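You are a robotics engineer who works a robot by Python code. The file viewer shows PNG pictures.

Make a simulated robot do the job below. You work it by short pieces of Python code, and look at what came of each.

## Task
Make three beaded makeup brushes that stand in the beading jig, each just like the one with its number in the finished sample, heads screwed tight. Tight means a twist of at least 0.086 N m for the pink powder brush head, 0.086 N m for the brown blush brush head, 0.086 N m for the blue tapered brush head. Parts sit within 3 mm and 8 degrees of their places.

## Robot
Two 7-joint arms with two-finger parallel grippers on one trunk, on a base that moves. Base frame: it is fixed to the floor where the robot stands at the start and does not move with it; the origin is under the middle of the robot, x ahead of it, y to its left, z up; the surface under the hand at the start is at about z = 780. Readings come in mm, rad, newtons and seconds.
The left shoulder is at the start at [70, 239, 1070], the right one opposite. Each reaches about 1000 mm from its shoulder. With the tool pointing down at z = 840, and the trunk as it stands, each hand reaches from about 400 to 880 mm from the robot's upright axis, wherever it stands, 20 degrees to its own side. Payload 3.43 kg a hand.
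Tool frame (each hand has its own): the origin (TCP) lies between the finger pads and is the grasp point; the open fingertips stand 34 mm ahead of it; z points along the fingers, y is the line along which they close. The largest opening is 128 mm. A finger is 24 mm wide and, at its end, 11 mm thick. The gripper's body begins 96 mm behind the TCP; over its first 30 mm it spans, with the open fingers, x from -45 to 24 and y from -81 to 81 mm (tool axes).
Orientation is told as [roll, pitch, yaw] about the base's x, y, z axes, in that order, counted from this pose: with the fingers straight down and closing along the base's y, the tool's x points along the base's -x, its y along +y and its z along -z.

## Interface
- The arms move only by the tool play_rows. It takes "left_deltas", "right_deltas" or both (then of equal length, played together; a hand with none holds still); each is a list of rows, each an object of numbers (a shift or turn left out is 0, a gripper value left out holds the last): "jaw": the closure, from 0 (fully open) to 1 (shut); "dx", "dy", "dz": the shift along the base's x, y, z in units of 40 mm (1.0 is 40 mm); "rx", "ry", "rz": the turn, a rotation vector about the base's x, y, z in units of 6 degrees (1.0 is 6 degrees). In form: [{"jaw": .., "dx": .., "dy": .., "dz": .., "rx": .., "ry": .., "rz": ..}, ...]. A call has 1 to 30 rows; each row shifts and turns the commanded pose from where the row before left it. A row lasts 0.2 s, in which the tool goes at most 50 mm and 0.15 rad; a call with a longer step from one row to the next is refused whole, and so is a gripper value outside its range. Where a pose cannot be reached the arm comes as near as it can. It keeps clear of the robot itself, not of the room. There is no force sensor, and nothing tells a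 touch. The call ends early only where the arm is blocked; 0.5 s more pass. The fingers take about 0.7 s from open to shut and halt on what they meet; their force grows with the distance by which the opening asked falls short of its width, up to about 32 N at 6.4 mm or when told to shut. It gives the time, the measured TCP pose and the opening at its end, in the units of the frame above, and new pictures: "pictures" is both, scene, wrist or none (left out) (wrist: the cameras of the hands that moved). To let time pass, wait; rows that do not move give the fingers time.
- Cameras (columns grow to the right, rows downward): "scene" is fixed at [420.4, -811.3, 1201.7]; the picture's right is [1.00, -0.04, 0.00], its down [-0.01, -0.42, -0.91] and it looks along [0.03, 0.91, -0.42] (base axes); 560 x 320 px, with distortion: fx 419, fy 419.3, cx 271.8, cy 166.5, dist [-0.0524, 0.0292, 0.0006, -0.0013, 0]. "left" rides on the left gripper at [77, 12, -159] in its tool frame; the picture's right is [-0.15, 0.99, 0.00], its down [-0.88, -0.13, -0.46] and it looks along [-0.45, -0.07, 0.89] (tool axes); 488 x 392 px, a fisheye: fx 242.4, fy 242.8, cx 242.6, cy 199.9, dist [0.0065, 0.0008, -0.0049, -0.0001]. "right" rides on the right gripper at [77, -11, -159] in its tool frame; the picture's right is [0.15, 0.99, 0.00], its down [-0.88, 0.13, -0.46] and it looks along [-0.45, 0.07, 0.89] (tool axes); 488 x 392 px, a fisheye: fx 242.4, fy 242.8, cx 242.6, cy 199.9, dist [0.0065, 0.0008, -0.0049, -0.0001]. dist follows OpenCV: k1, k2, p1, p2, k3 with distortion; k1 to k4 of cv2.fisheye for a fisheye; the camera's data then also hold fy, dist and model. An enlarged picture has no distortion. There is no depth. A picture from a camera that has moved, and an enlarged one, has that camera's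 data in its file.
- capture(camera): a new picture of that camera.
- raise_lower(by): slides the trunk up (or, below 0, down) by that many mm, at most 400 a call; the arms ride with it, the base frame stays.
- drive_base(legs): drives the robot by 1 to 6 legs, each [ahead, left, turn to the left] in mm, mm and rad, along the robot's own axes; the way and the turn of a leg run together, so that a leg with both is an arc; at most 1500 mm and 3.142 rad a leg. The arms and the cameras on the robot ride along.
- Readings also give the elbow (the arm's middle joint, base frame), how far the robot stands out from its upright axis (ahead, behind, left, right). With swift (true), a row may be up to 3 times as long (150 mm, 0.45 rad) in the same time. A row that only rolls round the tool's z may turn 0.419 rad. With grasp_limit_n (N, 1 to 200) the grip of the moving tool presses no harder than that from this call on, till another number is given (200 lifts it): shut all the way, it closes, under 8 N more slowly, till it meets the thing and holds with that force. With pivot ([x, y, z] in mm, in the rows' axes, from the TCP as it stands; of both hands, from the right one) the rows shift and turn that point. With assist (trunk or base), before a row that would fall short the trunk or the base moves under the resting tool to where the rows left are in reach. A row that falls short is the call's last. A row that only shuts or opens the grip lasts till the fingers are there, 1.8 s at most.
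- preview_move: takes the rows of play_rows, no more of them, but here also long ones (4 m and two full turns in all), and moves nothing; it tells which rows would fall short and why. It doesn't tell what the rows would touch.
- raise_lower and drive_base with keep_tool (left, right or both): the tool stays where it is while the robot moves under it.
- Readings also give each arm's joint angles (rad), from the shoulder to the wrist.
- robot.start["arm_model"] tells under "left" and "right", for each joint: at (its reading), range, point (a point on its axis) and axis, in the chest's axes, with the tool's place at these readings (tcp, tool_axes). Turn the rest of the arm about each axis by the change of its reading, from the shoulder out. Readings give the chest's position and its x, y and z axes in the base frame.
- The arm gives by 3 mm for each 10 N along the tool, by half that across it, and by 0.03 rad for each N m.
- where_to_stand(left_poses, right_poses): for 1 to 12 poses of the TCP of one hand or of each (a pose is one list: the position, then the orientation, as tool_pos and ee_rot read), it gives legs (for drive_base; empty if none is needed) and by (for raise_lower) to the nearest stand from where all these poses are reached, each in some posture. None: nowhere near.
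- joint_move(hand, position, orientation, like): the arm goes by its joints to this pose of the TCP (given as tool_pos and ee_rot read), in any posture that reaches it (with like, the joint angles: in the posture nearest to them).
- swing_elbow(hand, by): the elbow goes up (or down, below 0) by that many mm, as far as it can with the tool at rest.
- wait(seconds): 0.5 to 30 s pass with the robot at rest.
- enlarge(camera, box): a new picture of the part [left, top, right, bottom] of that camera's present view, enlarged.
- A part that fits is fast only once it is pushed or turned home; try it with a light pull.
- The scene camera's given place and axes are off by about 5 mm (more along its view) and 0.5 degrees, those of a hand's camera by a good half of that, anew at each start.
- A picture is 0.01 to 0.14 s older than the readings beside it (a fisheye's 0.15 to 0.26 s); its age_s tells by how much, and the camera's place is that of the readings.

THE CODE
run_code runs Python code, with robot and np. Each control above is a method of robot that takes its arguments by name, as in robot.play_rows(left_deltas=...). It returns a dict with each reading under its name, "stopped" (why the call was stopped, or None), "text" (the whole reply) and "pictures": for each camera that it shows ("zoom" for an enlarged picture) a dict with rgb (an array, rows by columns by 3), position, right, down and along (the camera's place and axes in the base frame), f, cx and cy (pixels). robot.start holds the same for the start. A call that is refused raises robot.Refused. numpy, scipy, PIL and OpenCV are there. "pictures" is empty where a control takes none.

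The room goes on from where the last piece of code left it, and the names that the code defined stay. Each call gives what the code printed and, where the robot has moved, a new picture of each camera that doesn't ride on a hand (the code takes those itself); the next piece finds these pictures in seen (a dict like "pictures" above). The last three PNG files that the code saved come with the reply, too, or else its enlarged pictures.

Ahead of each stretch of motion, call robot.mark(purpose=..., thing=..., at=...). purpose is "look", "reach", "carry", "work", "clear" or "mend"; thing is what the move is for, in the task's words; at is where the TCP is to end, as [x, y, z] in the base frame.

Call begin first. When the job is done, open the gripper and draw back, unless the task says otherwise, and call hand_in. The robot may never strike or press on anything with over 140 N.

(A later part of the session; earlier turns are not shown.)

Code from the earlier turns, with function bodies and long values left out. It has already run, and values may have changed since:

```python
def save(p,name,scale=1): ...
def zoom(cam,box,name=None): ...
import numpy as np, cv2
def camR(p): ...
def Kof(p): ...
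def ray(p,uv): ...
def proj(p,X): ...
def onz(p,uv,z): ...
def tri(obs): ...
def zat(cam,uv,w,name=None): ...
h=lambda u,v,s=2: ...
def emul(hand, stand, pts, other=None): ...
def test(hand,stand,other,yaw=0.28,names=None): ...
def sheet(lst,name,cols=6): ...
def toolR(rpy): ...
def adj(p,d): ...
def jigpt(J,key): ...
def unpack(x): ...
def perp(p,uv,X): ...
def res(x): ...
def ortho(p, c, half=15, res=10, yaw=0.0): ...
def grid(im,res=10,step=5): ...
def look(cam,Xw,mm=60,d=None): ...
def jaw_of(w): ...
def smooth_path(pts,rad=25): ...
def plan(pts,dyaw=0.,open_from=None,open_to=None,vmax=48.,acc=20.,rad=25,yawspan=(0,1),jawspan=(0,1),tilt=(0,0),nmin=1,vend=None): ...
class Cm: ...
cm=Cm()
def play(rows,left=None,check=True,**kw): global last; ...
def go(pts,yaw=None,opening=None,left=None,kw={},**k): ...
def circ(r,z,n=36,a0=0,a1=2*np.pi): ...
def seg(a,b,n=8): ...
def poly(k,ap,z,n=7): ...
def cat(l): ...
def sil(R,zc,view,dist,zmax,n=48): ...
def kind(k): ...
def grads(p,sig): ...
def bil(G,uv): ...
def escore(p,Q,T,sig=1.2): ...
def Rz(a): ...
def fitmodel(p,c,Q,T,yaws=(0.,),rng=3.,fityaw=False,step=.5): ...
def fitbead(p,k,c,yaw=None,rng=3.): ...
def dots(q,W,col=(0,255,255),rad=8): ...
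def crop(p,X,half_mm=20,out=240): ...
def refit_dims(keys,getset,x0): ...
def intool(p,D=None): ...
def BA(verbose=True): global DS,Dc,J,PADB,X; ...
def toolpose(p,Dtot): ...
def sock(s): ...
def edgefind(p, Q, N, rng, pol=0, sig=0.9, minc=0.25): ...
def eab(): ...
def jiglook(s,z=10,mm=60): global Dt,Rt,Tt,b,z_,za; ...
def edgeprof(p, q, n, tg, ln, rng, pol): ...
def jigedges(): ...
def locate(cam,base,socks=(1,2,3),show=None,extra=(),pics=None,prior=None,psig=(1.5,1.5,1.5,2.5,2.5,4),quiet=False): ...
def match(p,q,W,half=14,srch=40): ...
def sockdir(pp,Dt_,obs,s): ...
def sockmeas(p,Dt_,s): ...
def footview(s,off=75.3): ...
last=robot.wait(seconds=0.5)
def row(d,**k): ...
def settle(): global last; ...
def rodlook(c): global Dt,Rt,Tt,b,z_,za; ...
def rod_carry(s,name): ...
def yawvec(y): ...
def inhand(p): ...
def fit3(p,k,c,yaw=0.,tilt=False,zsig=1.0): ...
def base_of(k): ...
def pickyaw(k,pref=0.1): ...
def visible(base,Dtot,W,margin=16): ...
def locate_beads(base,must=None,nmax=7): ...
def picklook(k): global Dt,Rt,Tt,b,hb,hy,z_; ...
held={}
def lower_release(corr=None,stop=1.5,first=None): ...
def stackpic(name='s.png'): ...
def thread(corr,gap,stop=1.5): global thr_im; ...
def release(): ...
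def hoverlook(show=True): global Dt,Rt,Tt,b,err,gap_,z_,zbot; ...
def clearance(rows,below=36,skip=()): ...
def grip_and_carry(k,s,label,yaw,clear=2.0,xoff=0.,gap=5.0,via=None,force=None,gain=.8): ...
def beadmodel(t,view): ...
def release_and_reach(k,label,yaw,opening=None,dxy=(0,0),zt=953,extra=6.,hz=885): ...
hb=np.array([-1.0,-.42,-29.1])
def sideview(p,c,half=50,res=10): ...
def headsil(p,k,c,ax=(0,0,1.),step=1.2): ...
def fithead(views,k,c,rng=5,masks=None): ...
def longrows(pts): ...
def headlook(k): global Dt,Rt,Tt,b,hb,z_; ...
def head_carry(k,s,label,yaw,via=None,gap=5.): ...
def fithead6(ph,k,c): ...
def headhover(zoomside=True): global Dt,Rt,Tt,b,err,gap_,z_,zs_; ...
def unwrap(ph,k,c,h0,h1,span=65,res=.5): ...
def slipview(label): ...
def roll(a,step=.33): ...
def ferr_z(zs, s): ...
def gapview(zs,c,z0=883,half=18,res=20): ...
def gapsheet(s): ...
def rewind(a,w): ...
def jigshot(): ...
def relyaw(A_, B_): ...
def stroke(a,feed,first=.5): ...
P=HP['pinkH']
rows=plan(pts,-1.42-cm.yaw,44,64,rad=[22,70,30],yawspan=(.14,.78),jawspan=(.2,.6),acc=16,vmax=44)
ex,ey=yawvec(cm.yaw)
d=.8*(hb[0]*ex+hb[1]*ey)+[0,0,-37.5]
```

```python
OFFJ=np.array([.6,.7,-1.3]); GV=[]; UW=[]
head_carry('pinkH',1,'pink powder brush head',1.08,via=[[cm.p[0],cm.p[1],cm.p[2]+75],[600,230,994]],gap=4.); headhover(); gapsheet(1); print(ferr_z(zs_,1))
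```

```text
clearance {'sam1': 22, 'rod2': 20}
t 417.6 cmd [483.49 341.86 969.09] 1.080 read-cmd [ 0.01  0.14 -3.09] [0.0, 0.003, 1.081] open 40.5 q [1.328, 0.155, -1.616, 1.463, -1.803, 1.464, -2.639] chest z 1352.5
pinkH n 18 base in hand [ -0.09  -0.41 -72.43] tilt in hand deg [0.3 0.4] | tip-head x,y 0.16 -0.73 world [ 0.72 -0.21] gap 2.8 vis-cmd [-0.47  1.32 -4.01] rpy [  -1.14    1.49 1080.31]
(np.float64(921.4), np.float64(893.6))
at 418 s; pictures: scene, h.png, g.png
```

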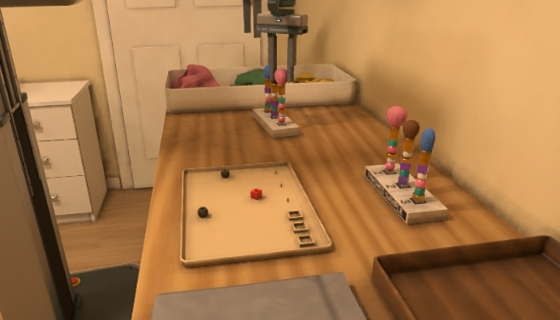

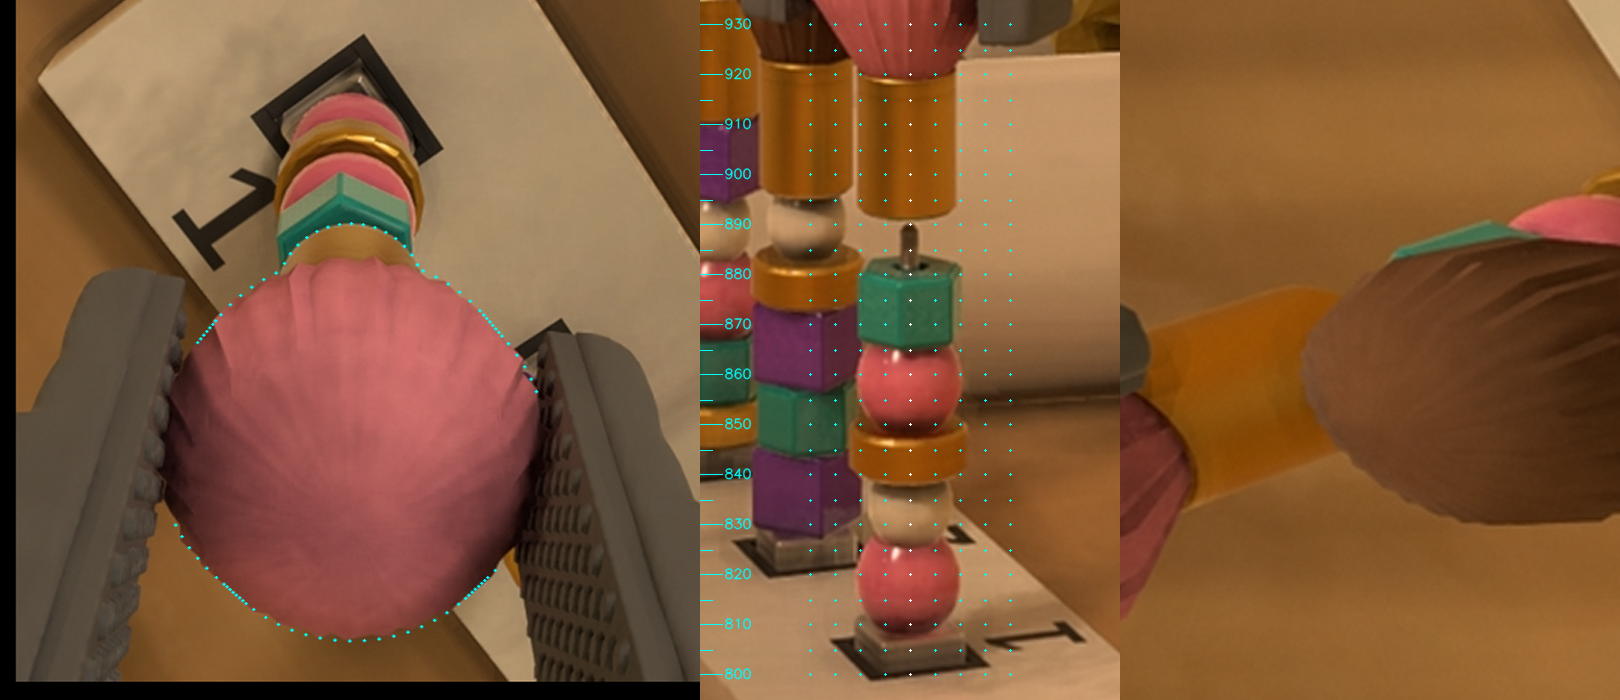

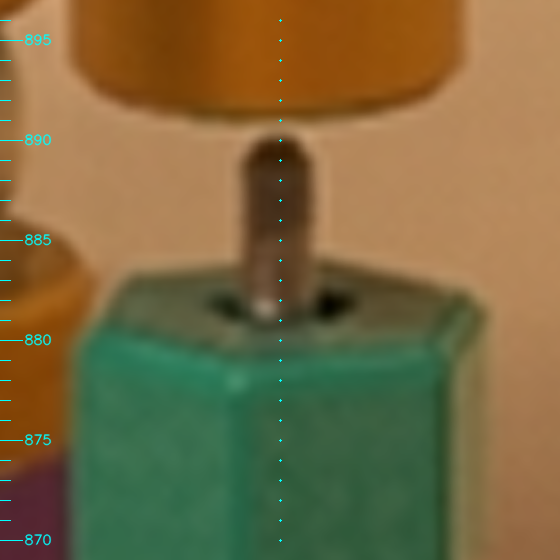

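```python
play([row([.6,-.2,-1.8]),row([0,0,-3]),row([0,0,-2.5])]); settle(); headhover(); gapsheet(1); print(ferr_z(zs_,1)); slipview('p0')
```

```text
t 419.0 cmd [484.09 341.66 961.79] 1.080 read-cmd [-0.59 -0.06 -2.49] [0.0, 0.003, 1.081] open 40.5 q [1.319, 0.155, -1.621, 1.456, -1.81, 1.456, -2.644] chest z 1352.5
pinkH n 16 base in hand [ -0.02  -0.33 -72.49] tilt in hand deg [0.3 0.4] | tip-head x,y 0.29 0.3 world [-0.13  0.4 ] gap -3.8 vis-cmd [-0.13  0.83 -3.2 ] rpy [  -0.74    2.   1079.66]
(np.float64(914.55), np.float64(887.2))
at 420 s; pictures: scene, h.png, g.png, u.png
```

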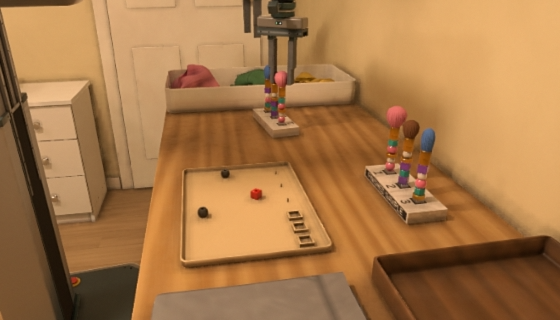

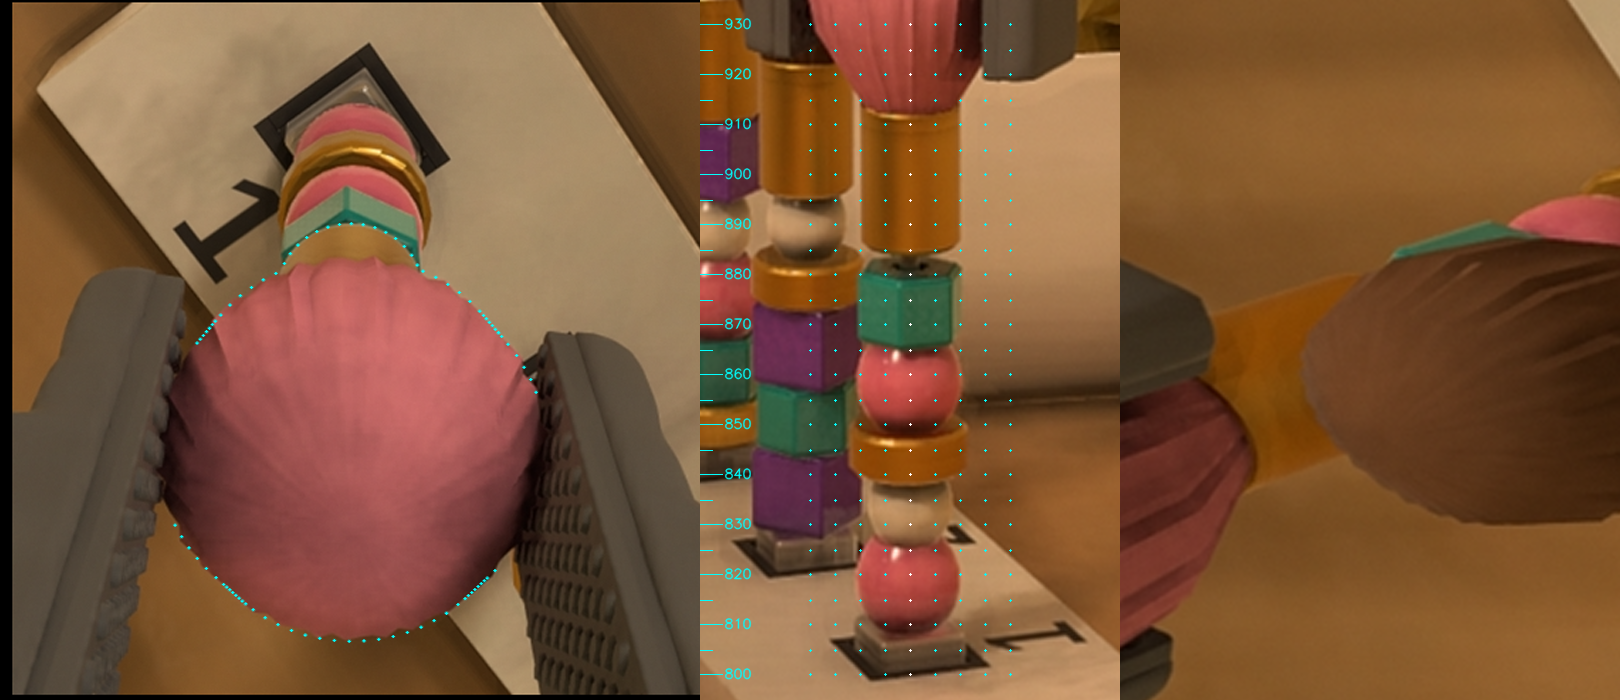

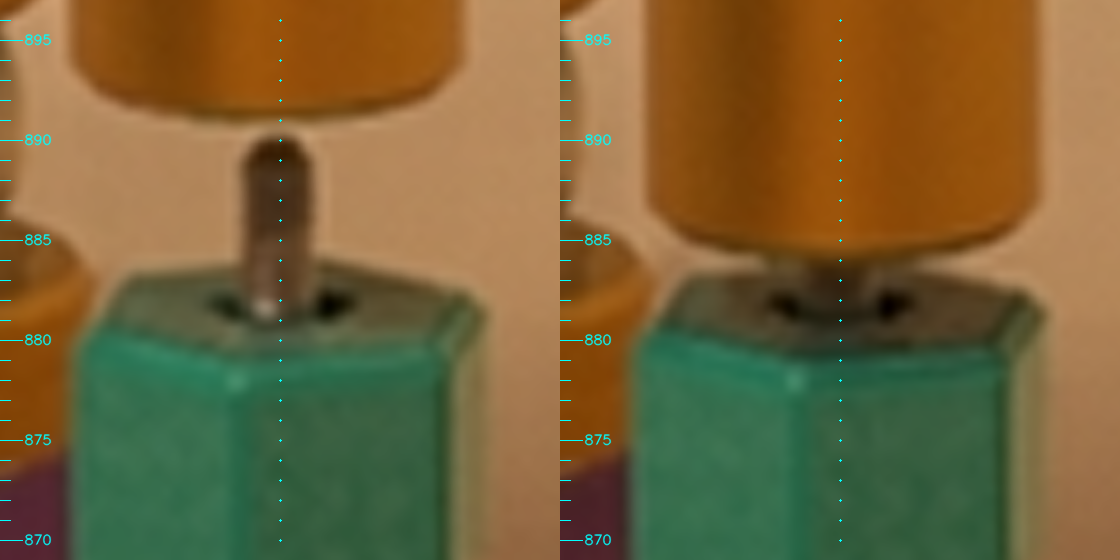

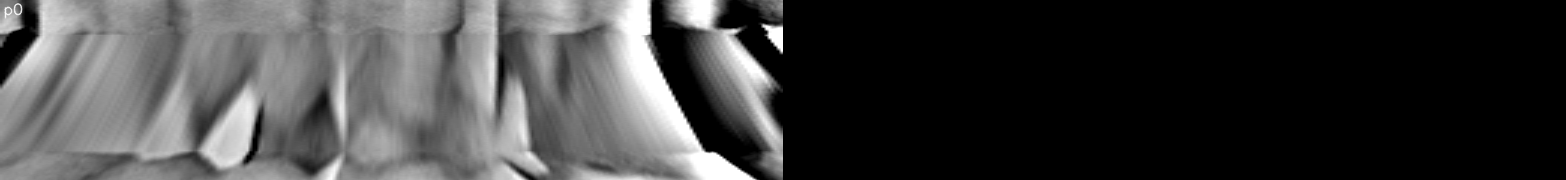

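```python
rows=[row([-.3,.1,-3.0])]+stroke(5.55,1.0,0)
print(clearance(rows,skip=['rod1']), clearance([dict(jaw=jaw_of(51))]+rows,skip=['rod1']))
robot.mark(purpose='work',thing='pink powder brush head',at=[float(cm.p[0]),float(cm.p[1]),955.5])
play(rows); tot=5.55; settle(); headhover(); gapsheet(1); print(ferr_z(zs_,1)); slipview('p1')
```

```text
{'rod2': 8} {'rod2': 7}
t 423.8 cmd [483.79 341.76 957.79] -4.470 read-cmd [-0.59  1.14 -1.69] [0.003, 0.001, 1.813] open 40.5 q [0.984, 0.084, -1.107, 1.45, -2.227, 1.836, 2.721] chest z 1350.4
pinkH n 15 base in hand [ -0.32  -0.23 -72.26] tilt in hand deg [0.6 0.3] | tip-head x,y -4.12 -0.1 world [ 1.08 -3.98] gap -9.5 vis-cmd [-0.97  5.77 -5.2 ] rpy [   4.      9.49 1812.13]
(np.float64(911.9), np.float64(884.45))
at 424 s; pictures: scene, h.png, g.png, u.png
```

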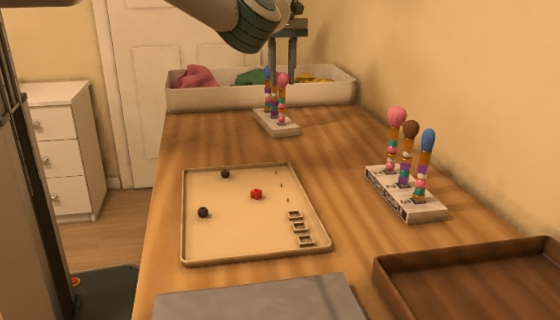

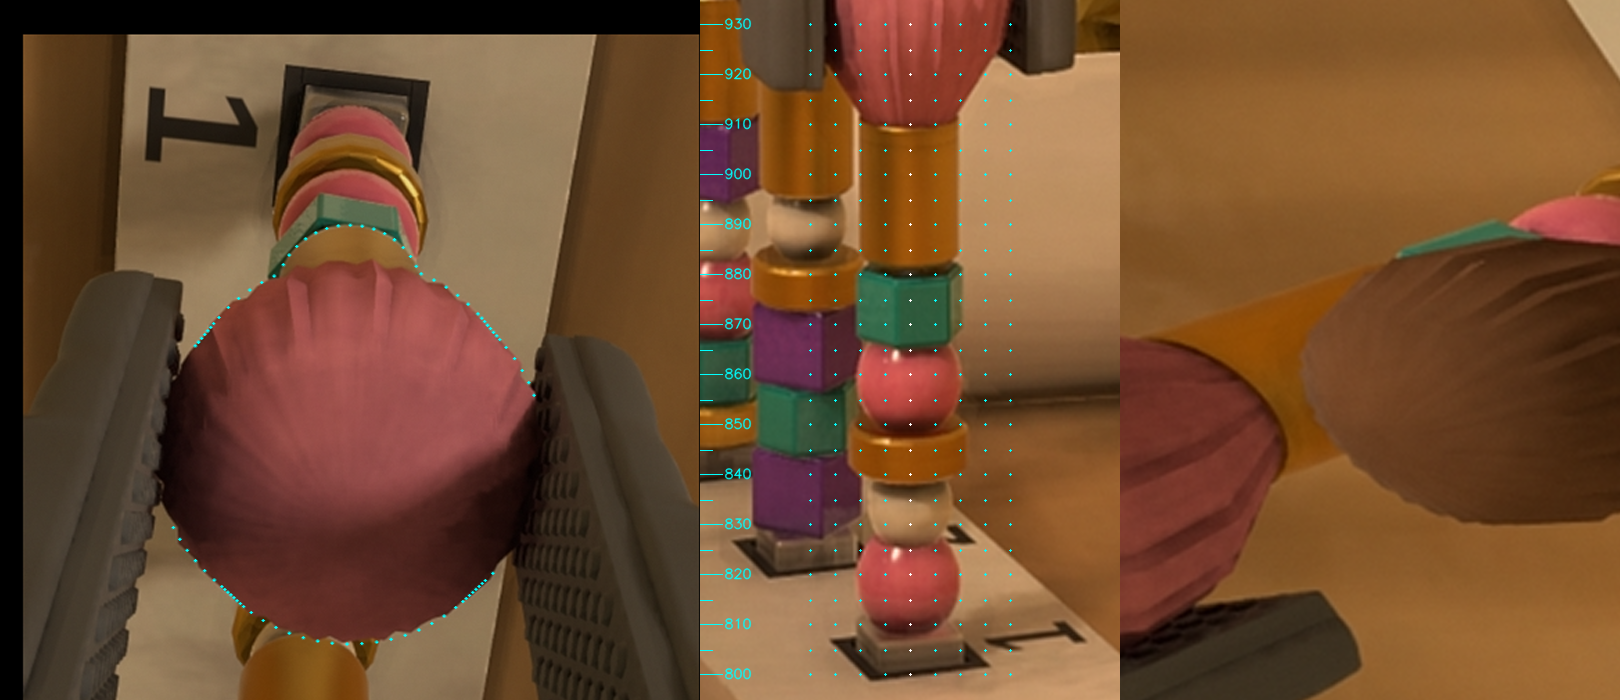

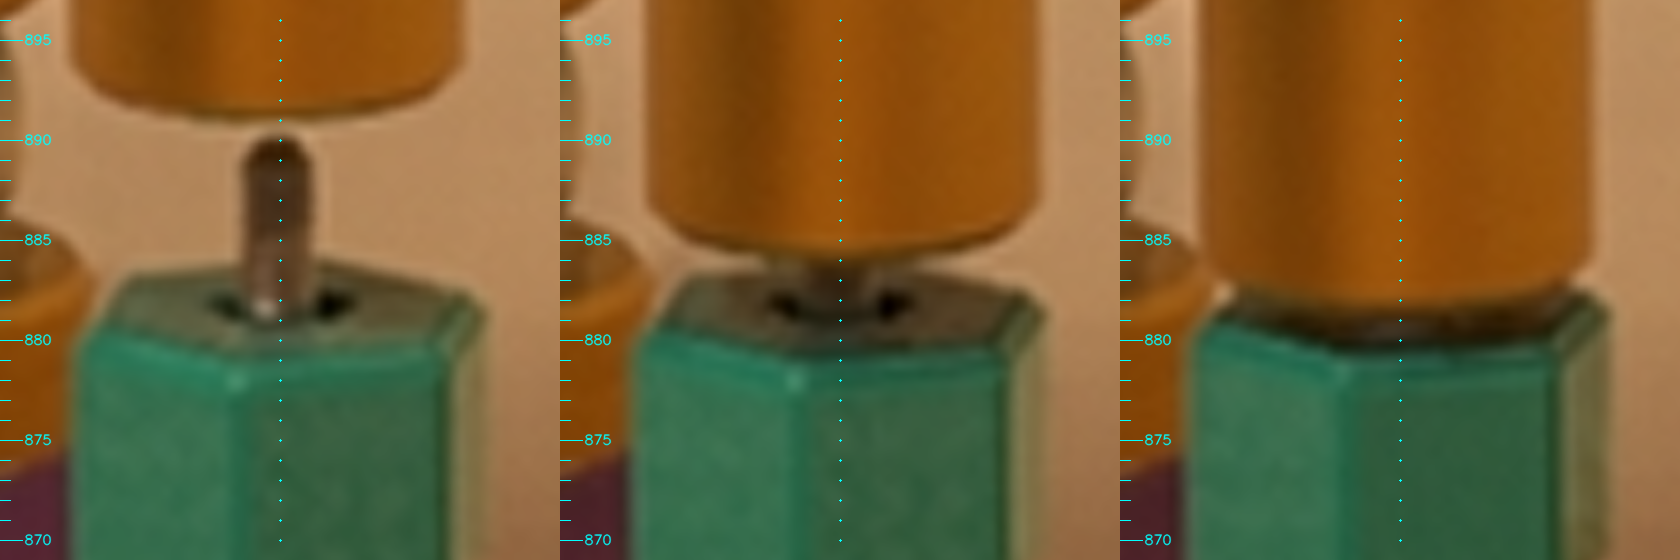

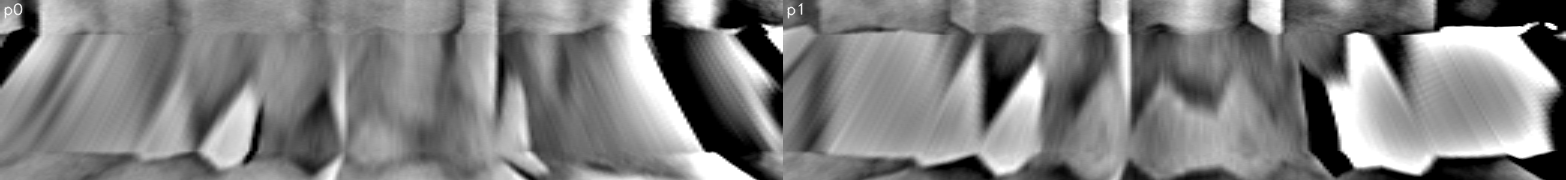

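```python
play([row([0,0,.5]),dict(jaw=jaw_of(51))]+roll(5.6,.41)); settle(); headhover(); print(ferr_z(zs_,1))
```

```text
t 428.5 cmd [483.79 341.76 958.29] 1.130 read-cmd [-0.19 -0.56 -4.39] [0.004, 0.004, 1.136] open 51.3 q [1.375, 0.15, -1.719, 1.45, -1.744, 1.374, -2.684] chest z 1351.4
pinkH n 17 base in hand [  0.08  -0.72 -71.96] tilt in hand deg [0.2 0.3] | tip-head x,y -0.22 -0.09 world [-0.01 -0.23] gap -8.3 vis-cmd [-0.32  1.28 -4.81] rpy [   0.51    0.51 1130.12]
(np.float64(911.7), np.float64(884.3))
at 429 s; pictures: scene, h.png
```

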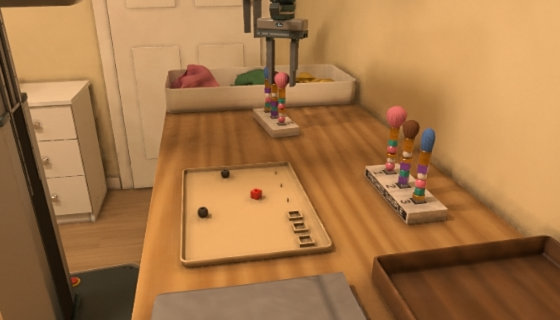

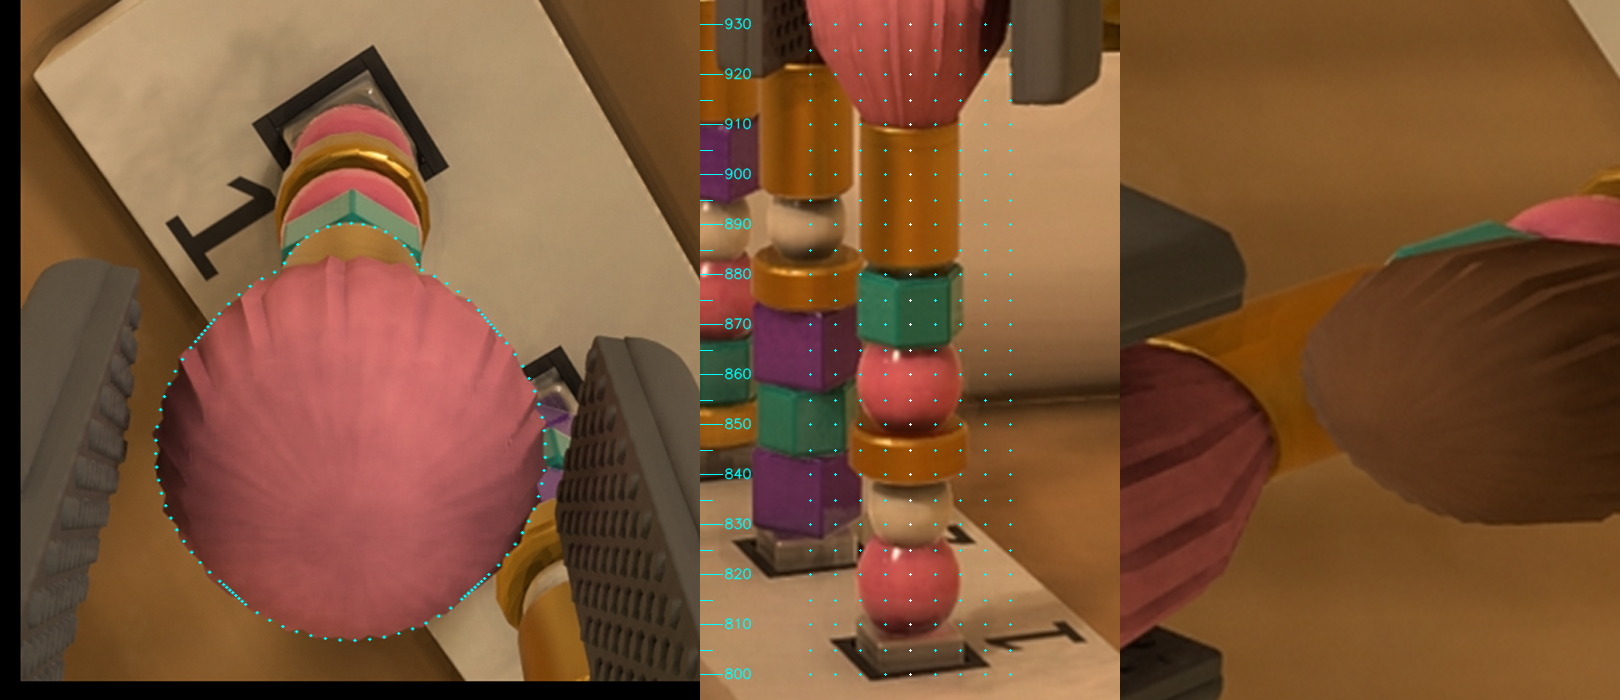

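```python
play([row([.2,-.2,0]),{'jaw':1.0}]+stroke(5.65,1.8)); tot+=5.65
settle(); headhover(); gapsheet(1); print(ferr_z(zs_,1),tot); slipview('p2')
```

```text
t 434.5 cmd [483.99 341.56 956.49] -4.520 read-cmd [-0.79  0.34 -2.79] [0.0, 0.001, 1.76] open 40.7 q [0.988, 0.091, -1.121, 1.454, -2.218, 1.82, 2.78] chest z 1351.3
pinkH n 23 base in hand [ -0.08  -0.08 -70.8 ] tilt in hand deg [0.2 0.1] | tip-head x,y -3.92 -0.54 world [ 1.28 -3.75] gap -10.9 vis-cmd [-1.43  5.39 -6.76] rpy [  -0.71    8.38 1758.83]
(np.float64(910.8), np.float64(882.95)) 11.2
at 435 s; pictures: scene, h.png, g.png, u.png
```

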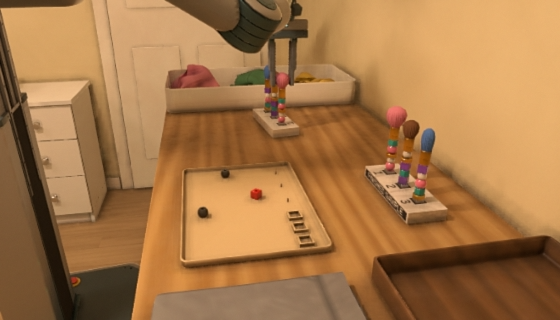

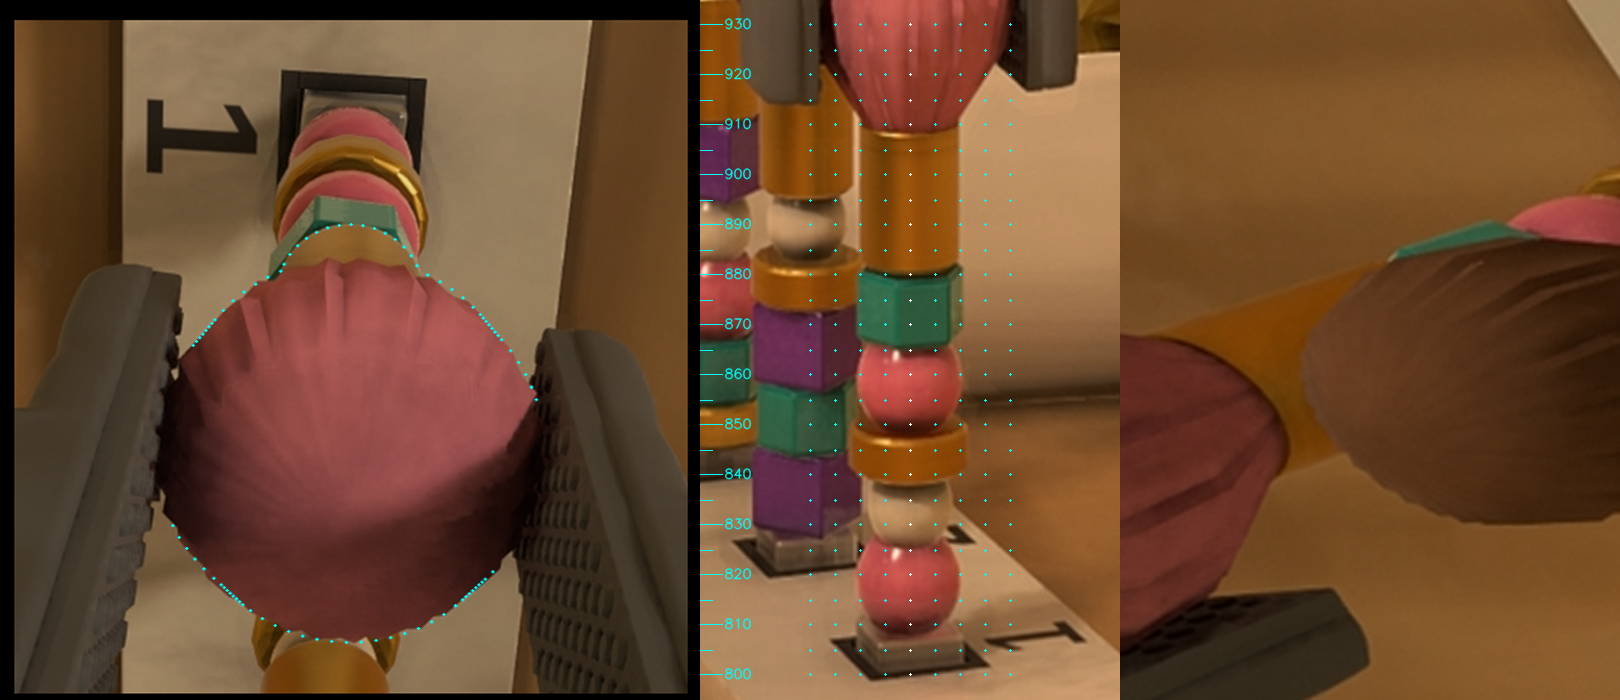

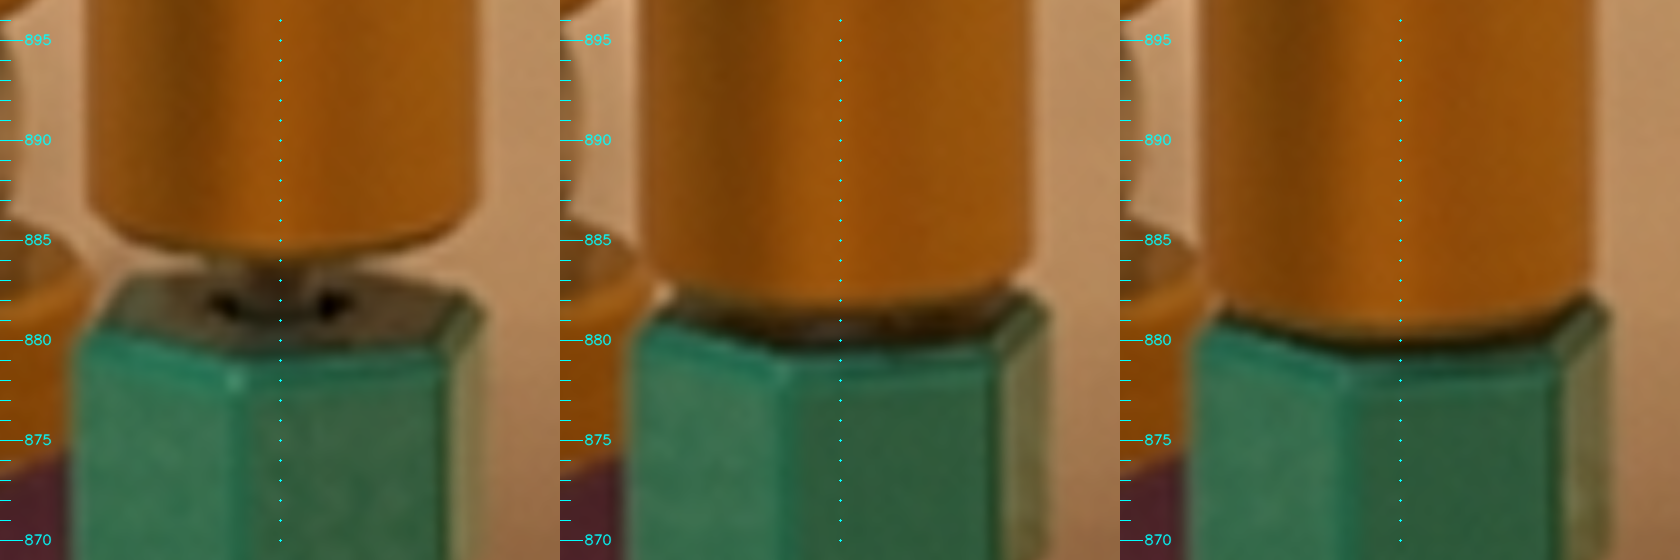

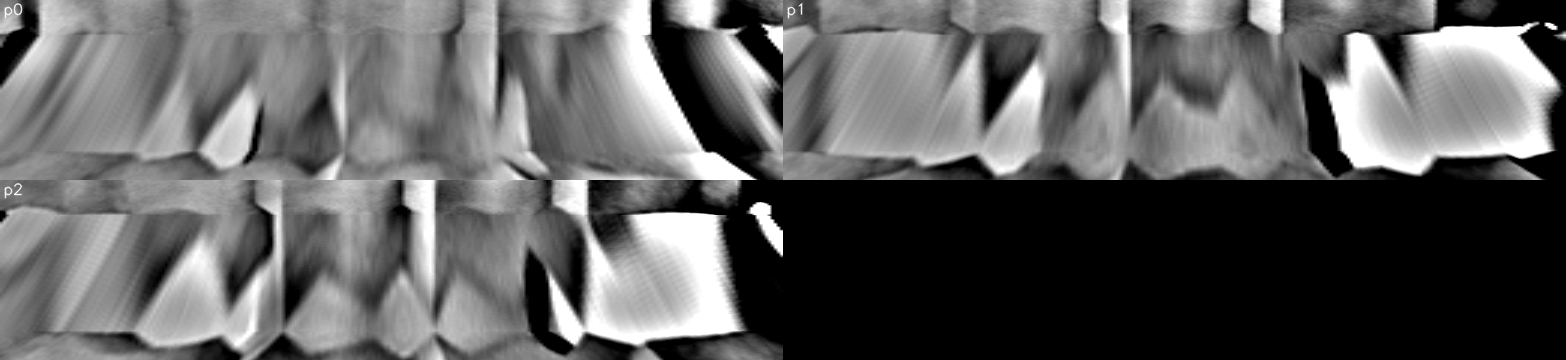

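```python
play([row([0,0,.8]),dict(jaw=jaw_of(51))]+roll(5.65,.41)+[{'jaw':1.0}])
play(stroke(5.65,1.7)); tot+=5.65
settle(); headhover(); gapsheet(1); print(ferr_z(zs_,1),tot); slipview('p3')
```

```text
t 439.7 cmd [483.99 341.56 957.29] 1.130 read-cmd [-0.89  1.44 -4.79] [0.006, 0.007, 1.138] open 40.6 q [1.375, 0.147, -1.719, 1.445, -1.742, 1.375, -2.69] chest z 1351.1
t 443.9 cmd [483.99 341.56 955.59] -4.520 read-cmd [ 0.21  1.04 -3.89] [0.002, 0.002, 1.763] open 40.6 q [0.991, 0.093, -1.129, 1.447, -2.211, 1.815, 2.779] chest z 1351.2
pinkH n 21 base in hand [  0.03  -0.28 -70.37] tilt in hand deg [0.2 0.3] | tip-head x,y -3.75 -0.29 world [ 1.   -3.62] gap -11.9 vis-cmd [-1.09  5.25 -7.27] rpy [   3.03    9.64 1760.58]
(np.float64(909.8), np.float64(882.4)) 16.85
at 444 s; pictures: scene, h.png, g.png, u.png
```

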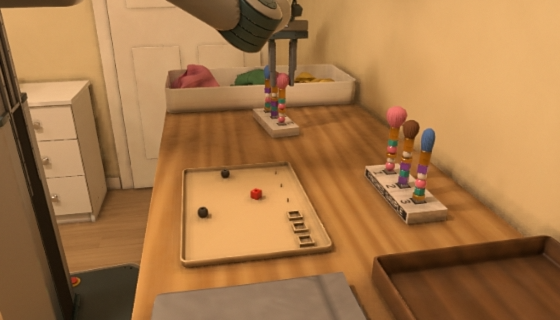

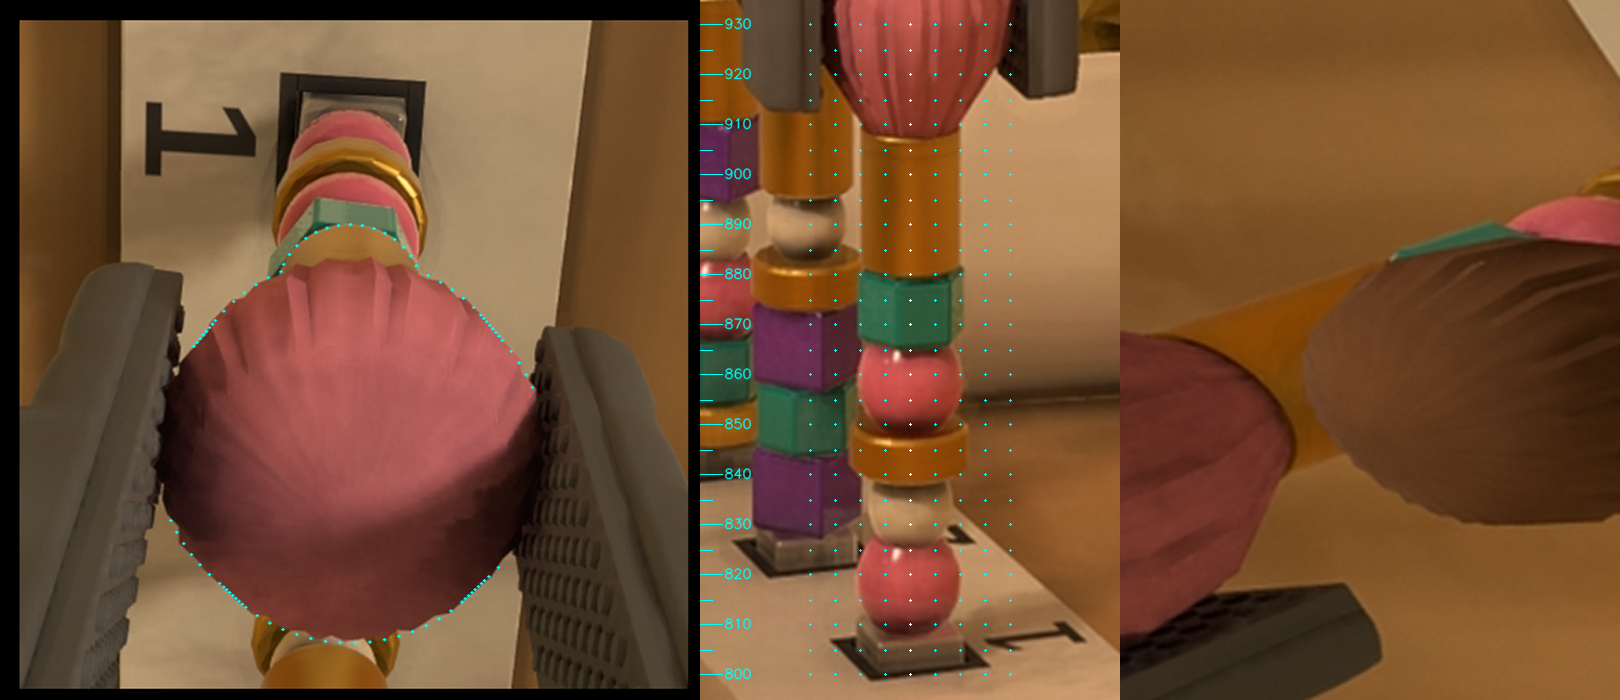

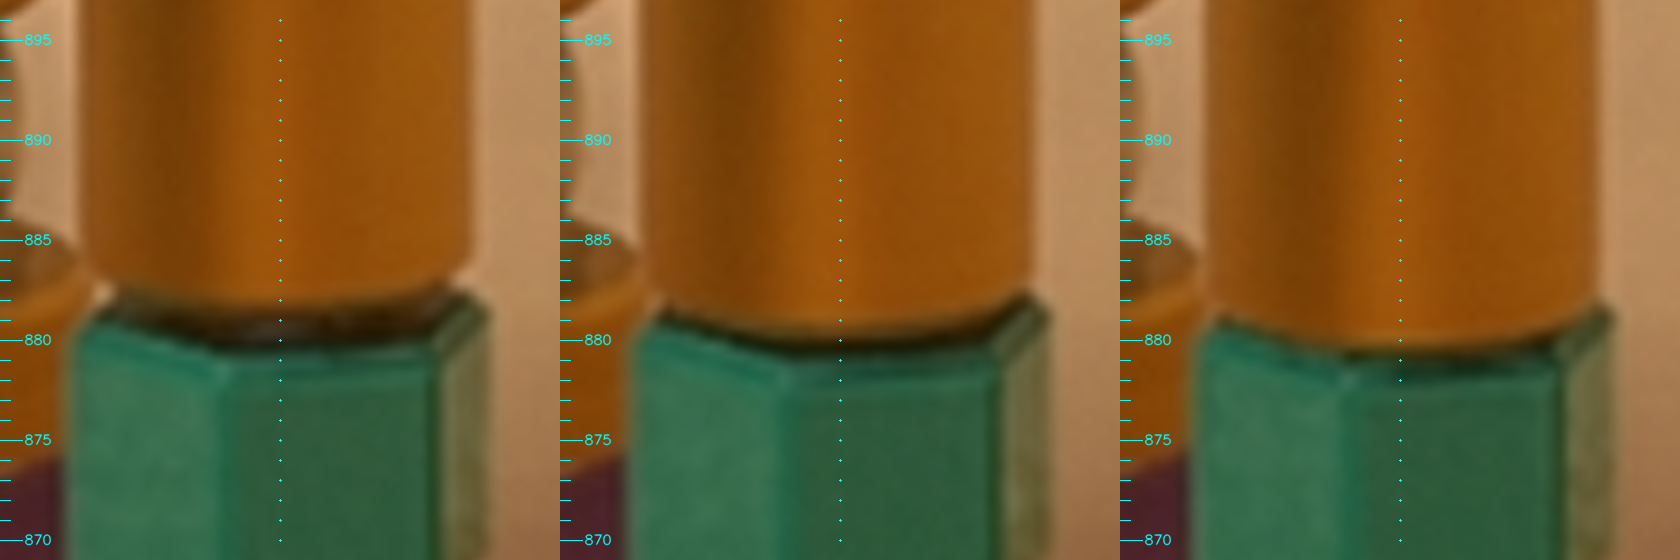

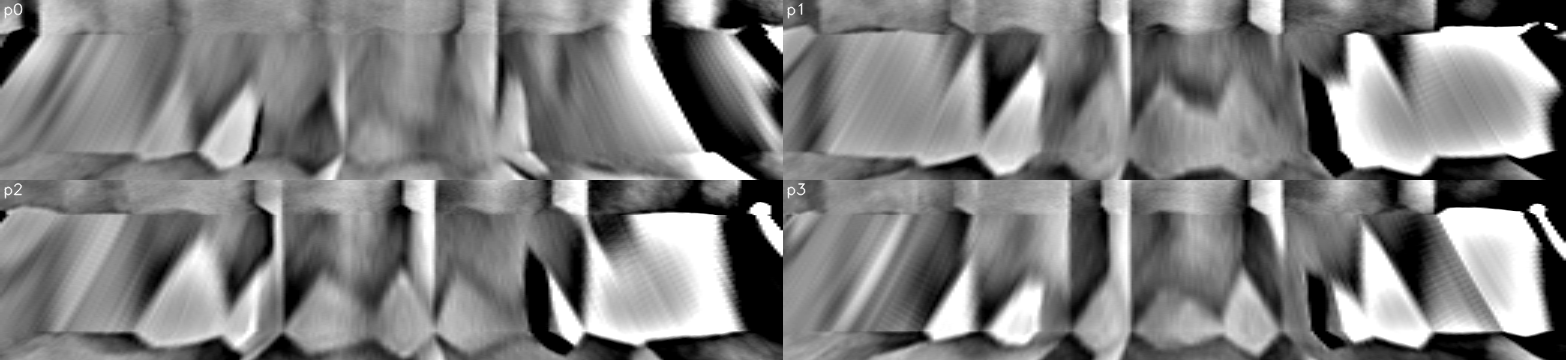

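```python
play([row([0,0,.5]),dict(jaw=jaw_of(51))]+roll(4.5,.41)+[{'jaw':1.0}])
play(stroke(2.6,.9,.4)); tot+=2.6
settle(); headhover(); gapsheet(1); UW=[]; slipview('p4 %.2f'%tot); print(tot,'yaw lag', (last['right_ee_rot'][2]-cm.yaw+np.pi)%(2*np.pi)-np.pi)
```

```text
t 449.0 cmd [483.99 341.56 956.09] -0.020 read-cmd [ 0.01  1.14 -4.69] [0.001, 0.001, -0.011] open 39.8 q [1.333, 0.155, -1.66, 1.452, -1.796, 1.419, -1.545] chest z 1350.3
t 451.3 cmd [483.99 341.56 955.19] -2.620 read-cmd [ 0.11  0.14 -3.79] [0.0, -0.002, -2.614] open 39.8 q [1.175, 0.148, -1.417, 1.449, -1.974, 1.607, 0.993] chest z 1350.2
pinkH n 39 base in hand [  0.34  -0.36 -70.46] tilt in hand deg [0.3 0.3] | tip-head x,y -0.42 -0.91 world [-0.09  1.  ] gap -8.8 vis-cmd [ 0.75 -0.24 -3.72] rpy [   -1.82    -0.29 -2615.99]
19.450000000000003 yaw lag 0.006000000000004668
at 452 s; pictures: scene, h.png, g.png, u.png
```

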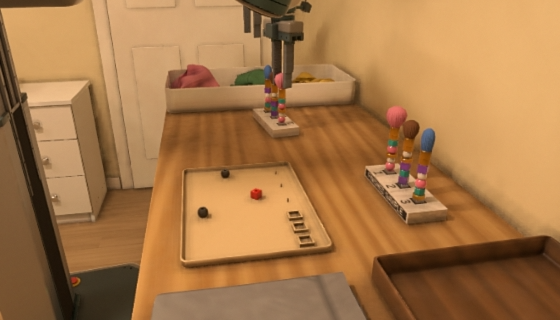

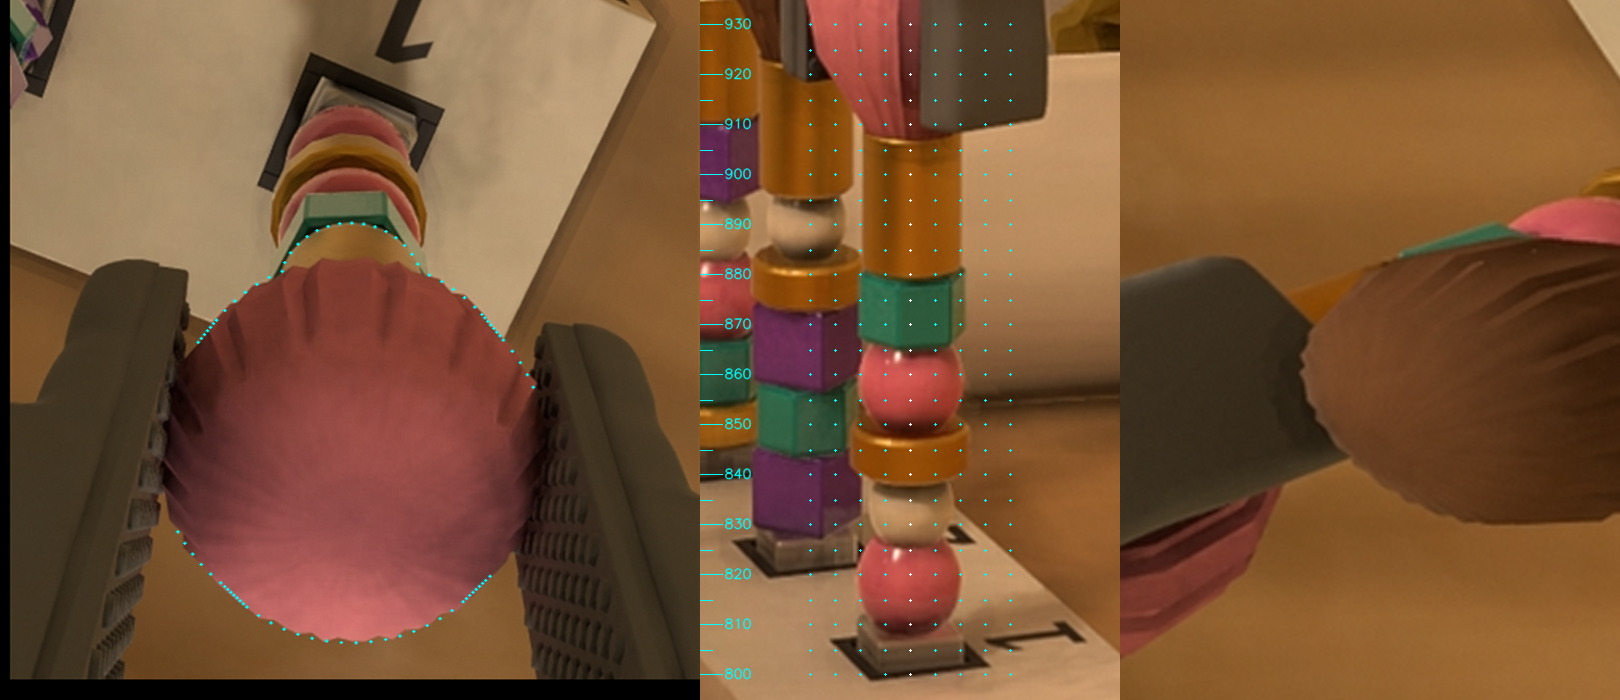

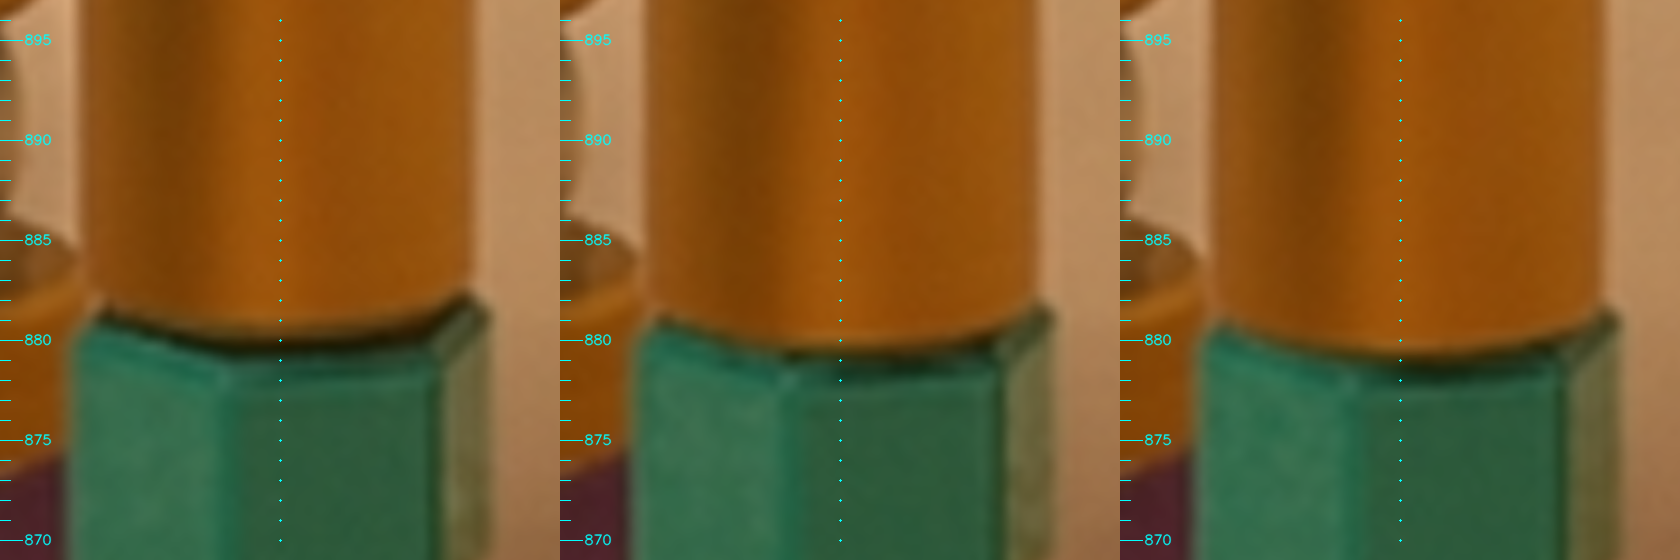

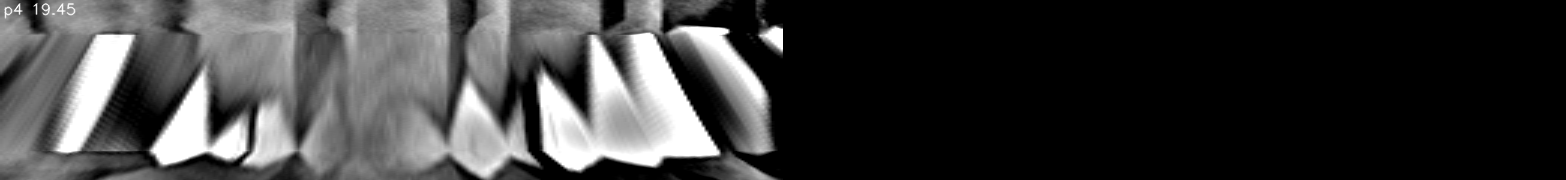

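```python
play(roll(-.6,.22)); tot+=.6
settle(); headhover(); print(tot, 'yaw lag', (last['right_ee_rot'][2]-cm.yaw+np.pi)%(2*np.pi)-np.pi); slipview('p5 %.2f'%tot); SA=jigshot()
```

```text
t 453.0 cmd [483.99 341.56 955.19] -3.220 read-cmd [-1.29  0.74 -5.49] [0.007, 0.004, 3.078] open 40.2 q [1.119, 0.134, -1.332, 1.449, -2.047, 1.677, 1.557] chest z 1349.6
pinkH n 42 base in hand [  0.68  -0.61 -70.44] tilt in hand deg [0.1 0.5] | tip-head x,y -0.14 -0.77 world [0.2  0.75] gap -8.8 vis-cmd [ 0.39  0.06 -3.73] rpy [   6.48    2.47 3075.97]
20.050000000000004 yaw lag 0.012814692820418472
at 454 s; pictures: scene, h.png, u.png
```

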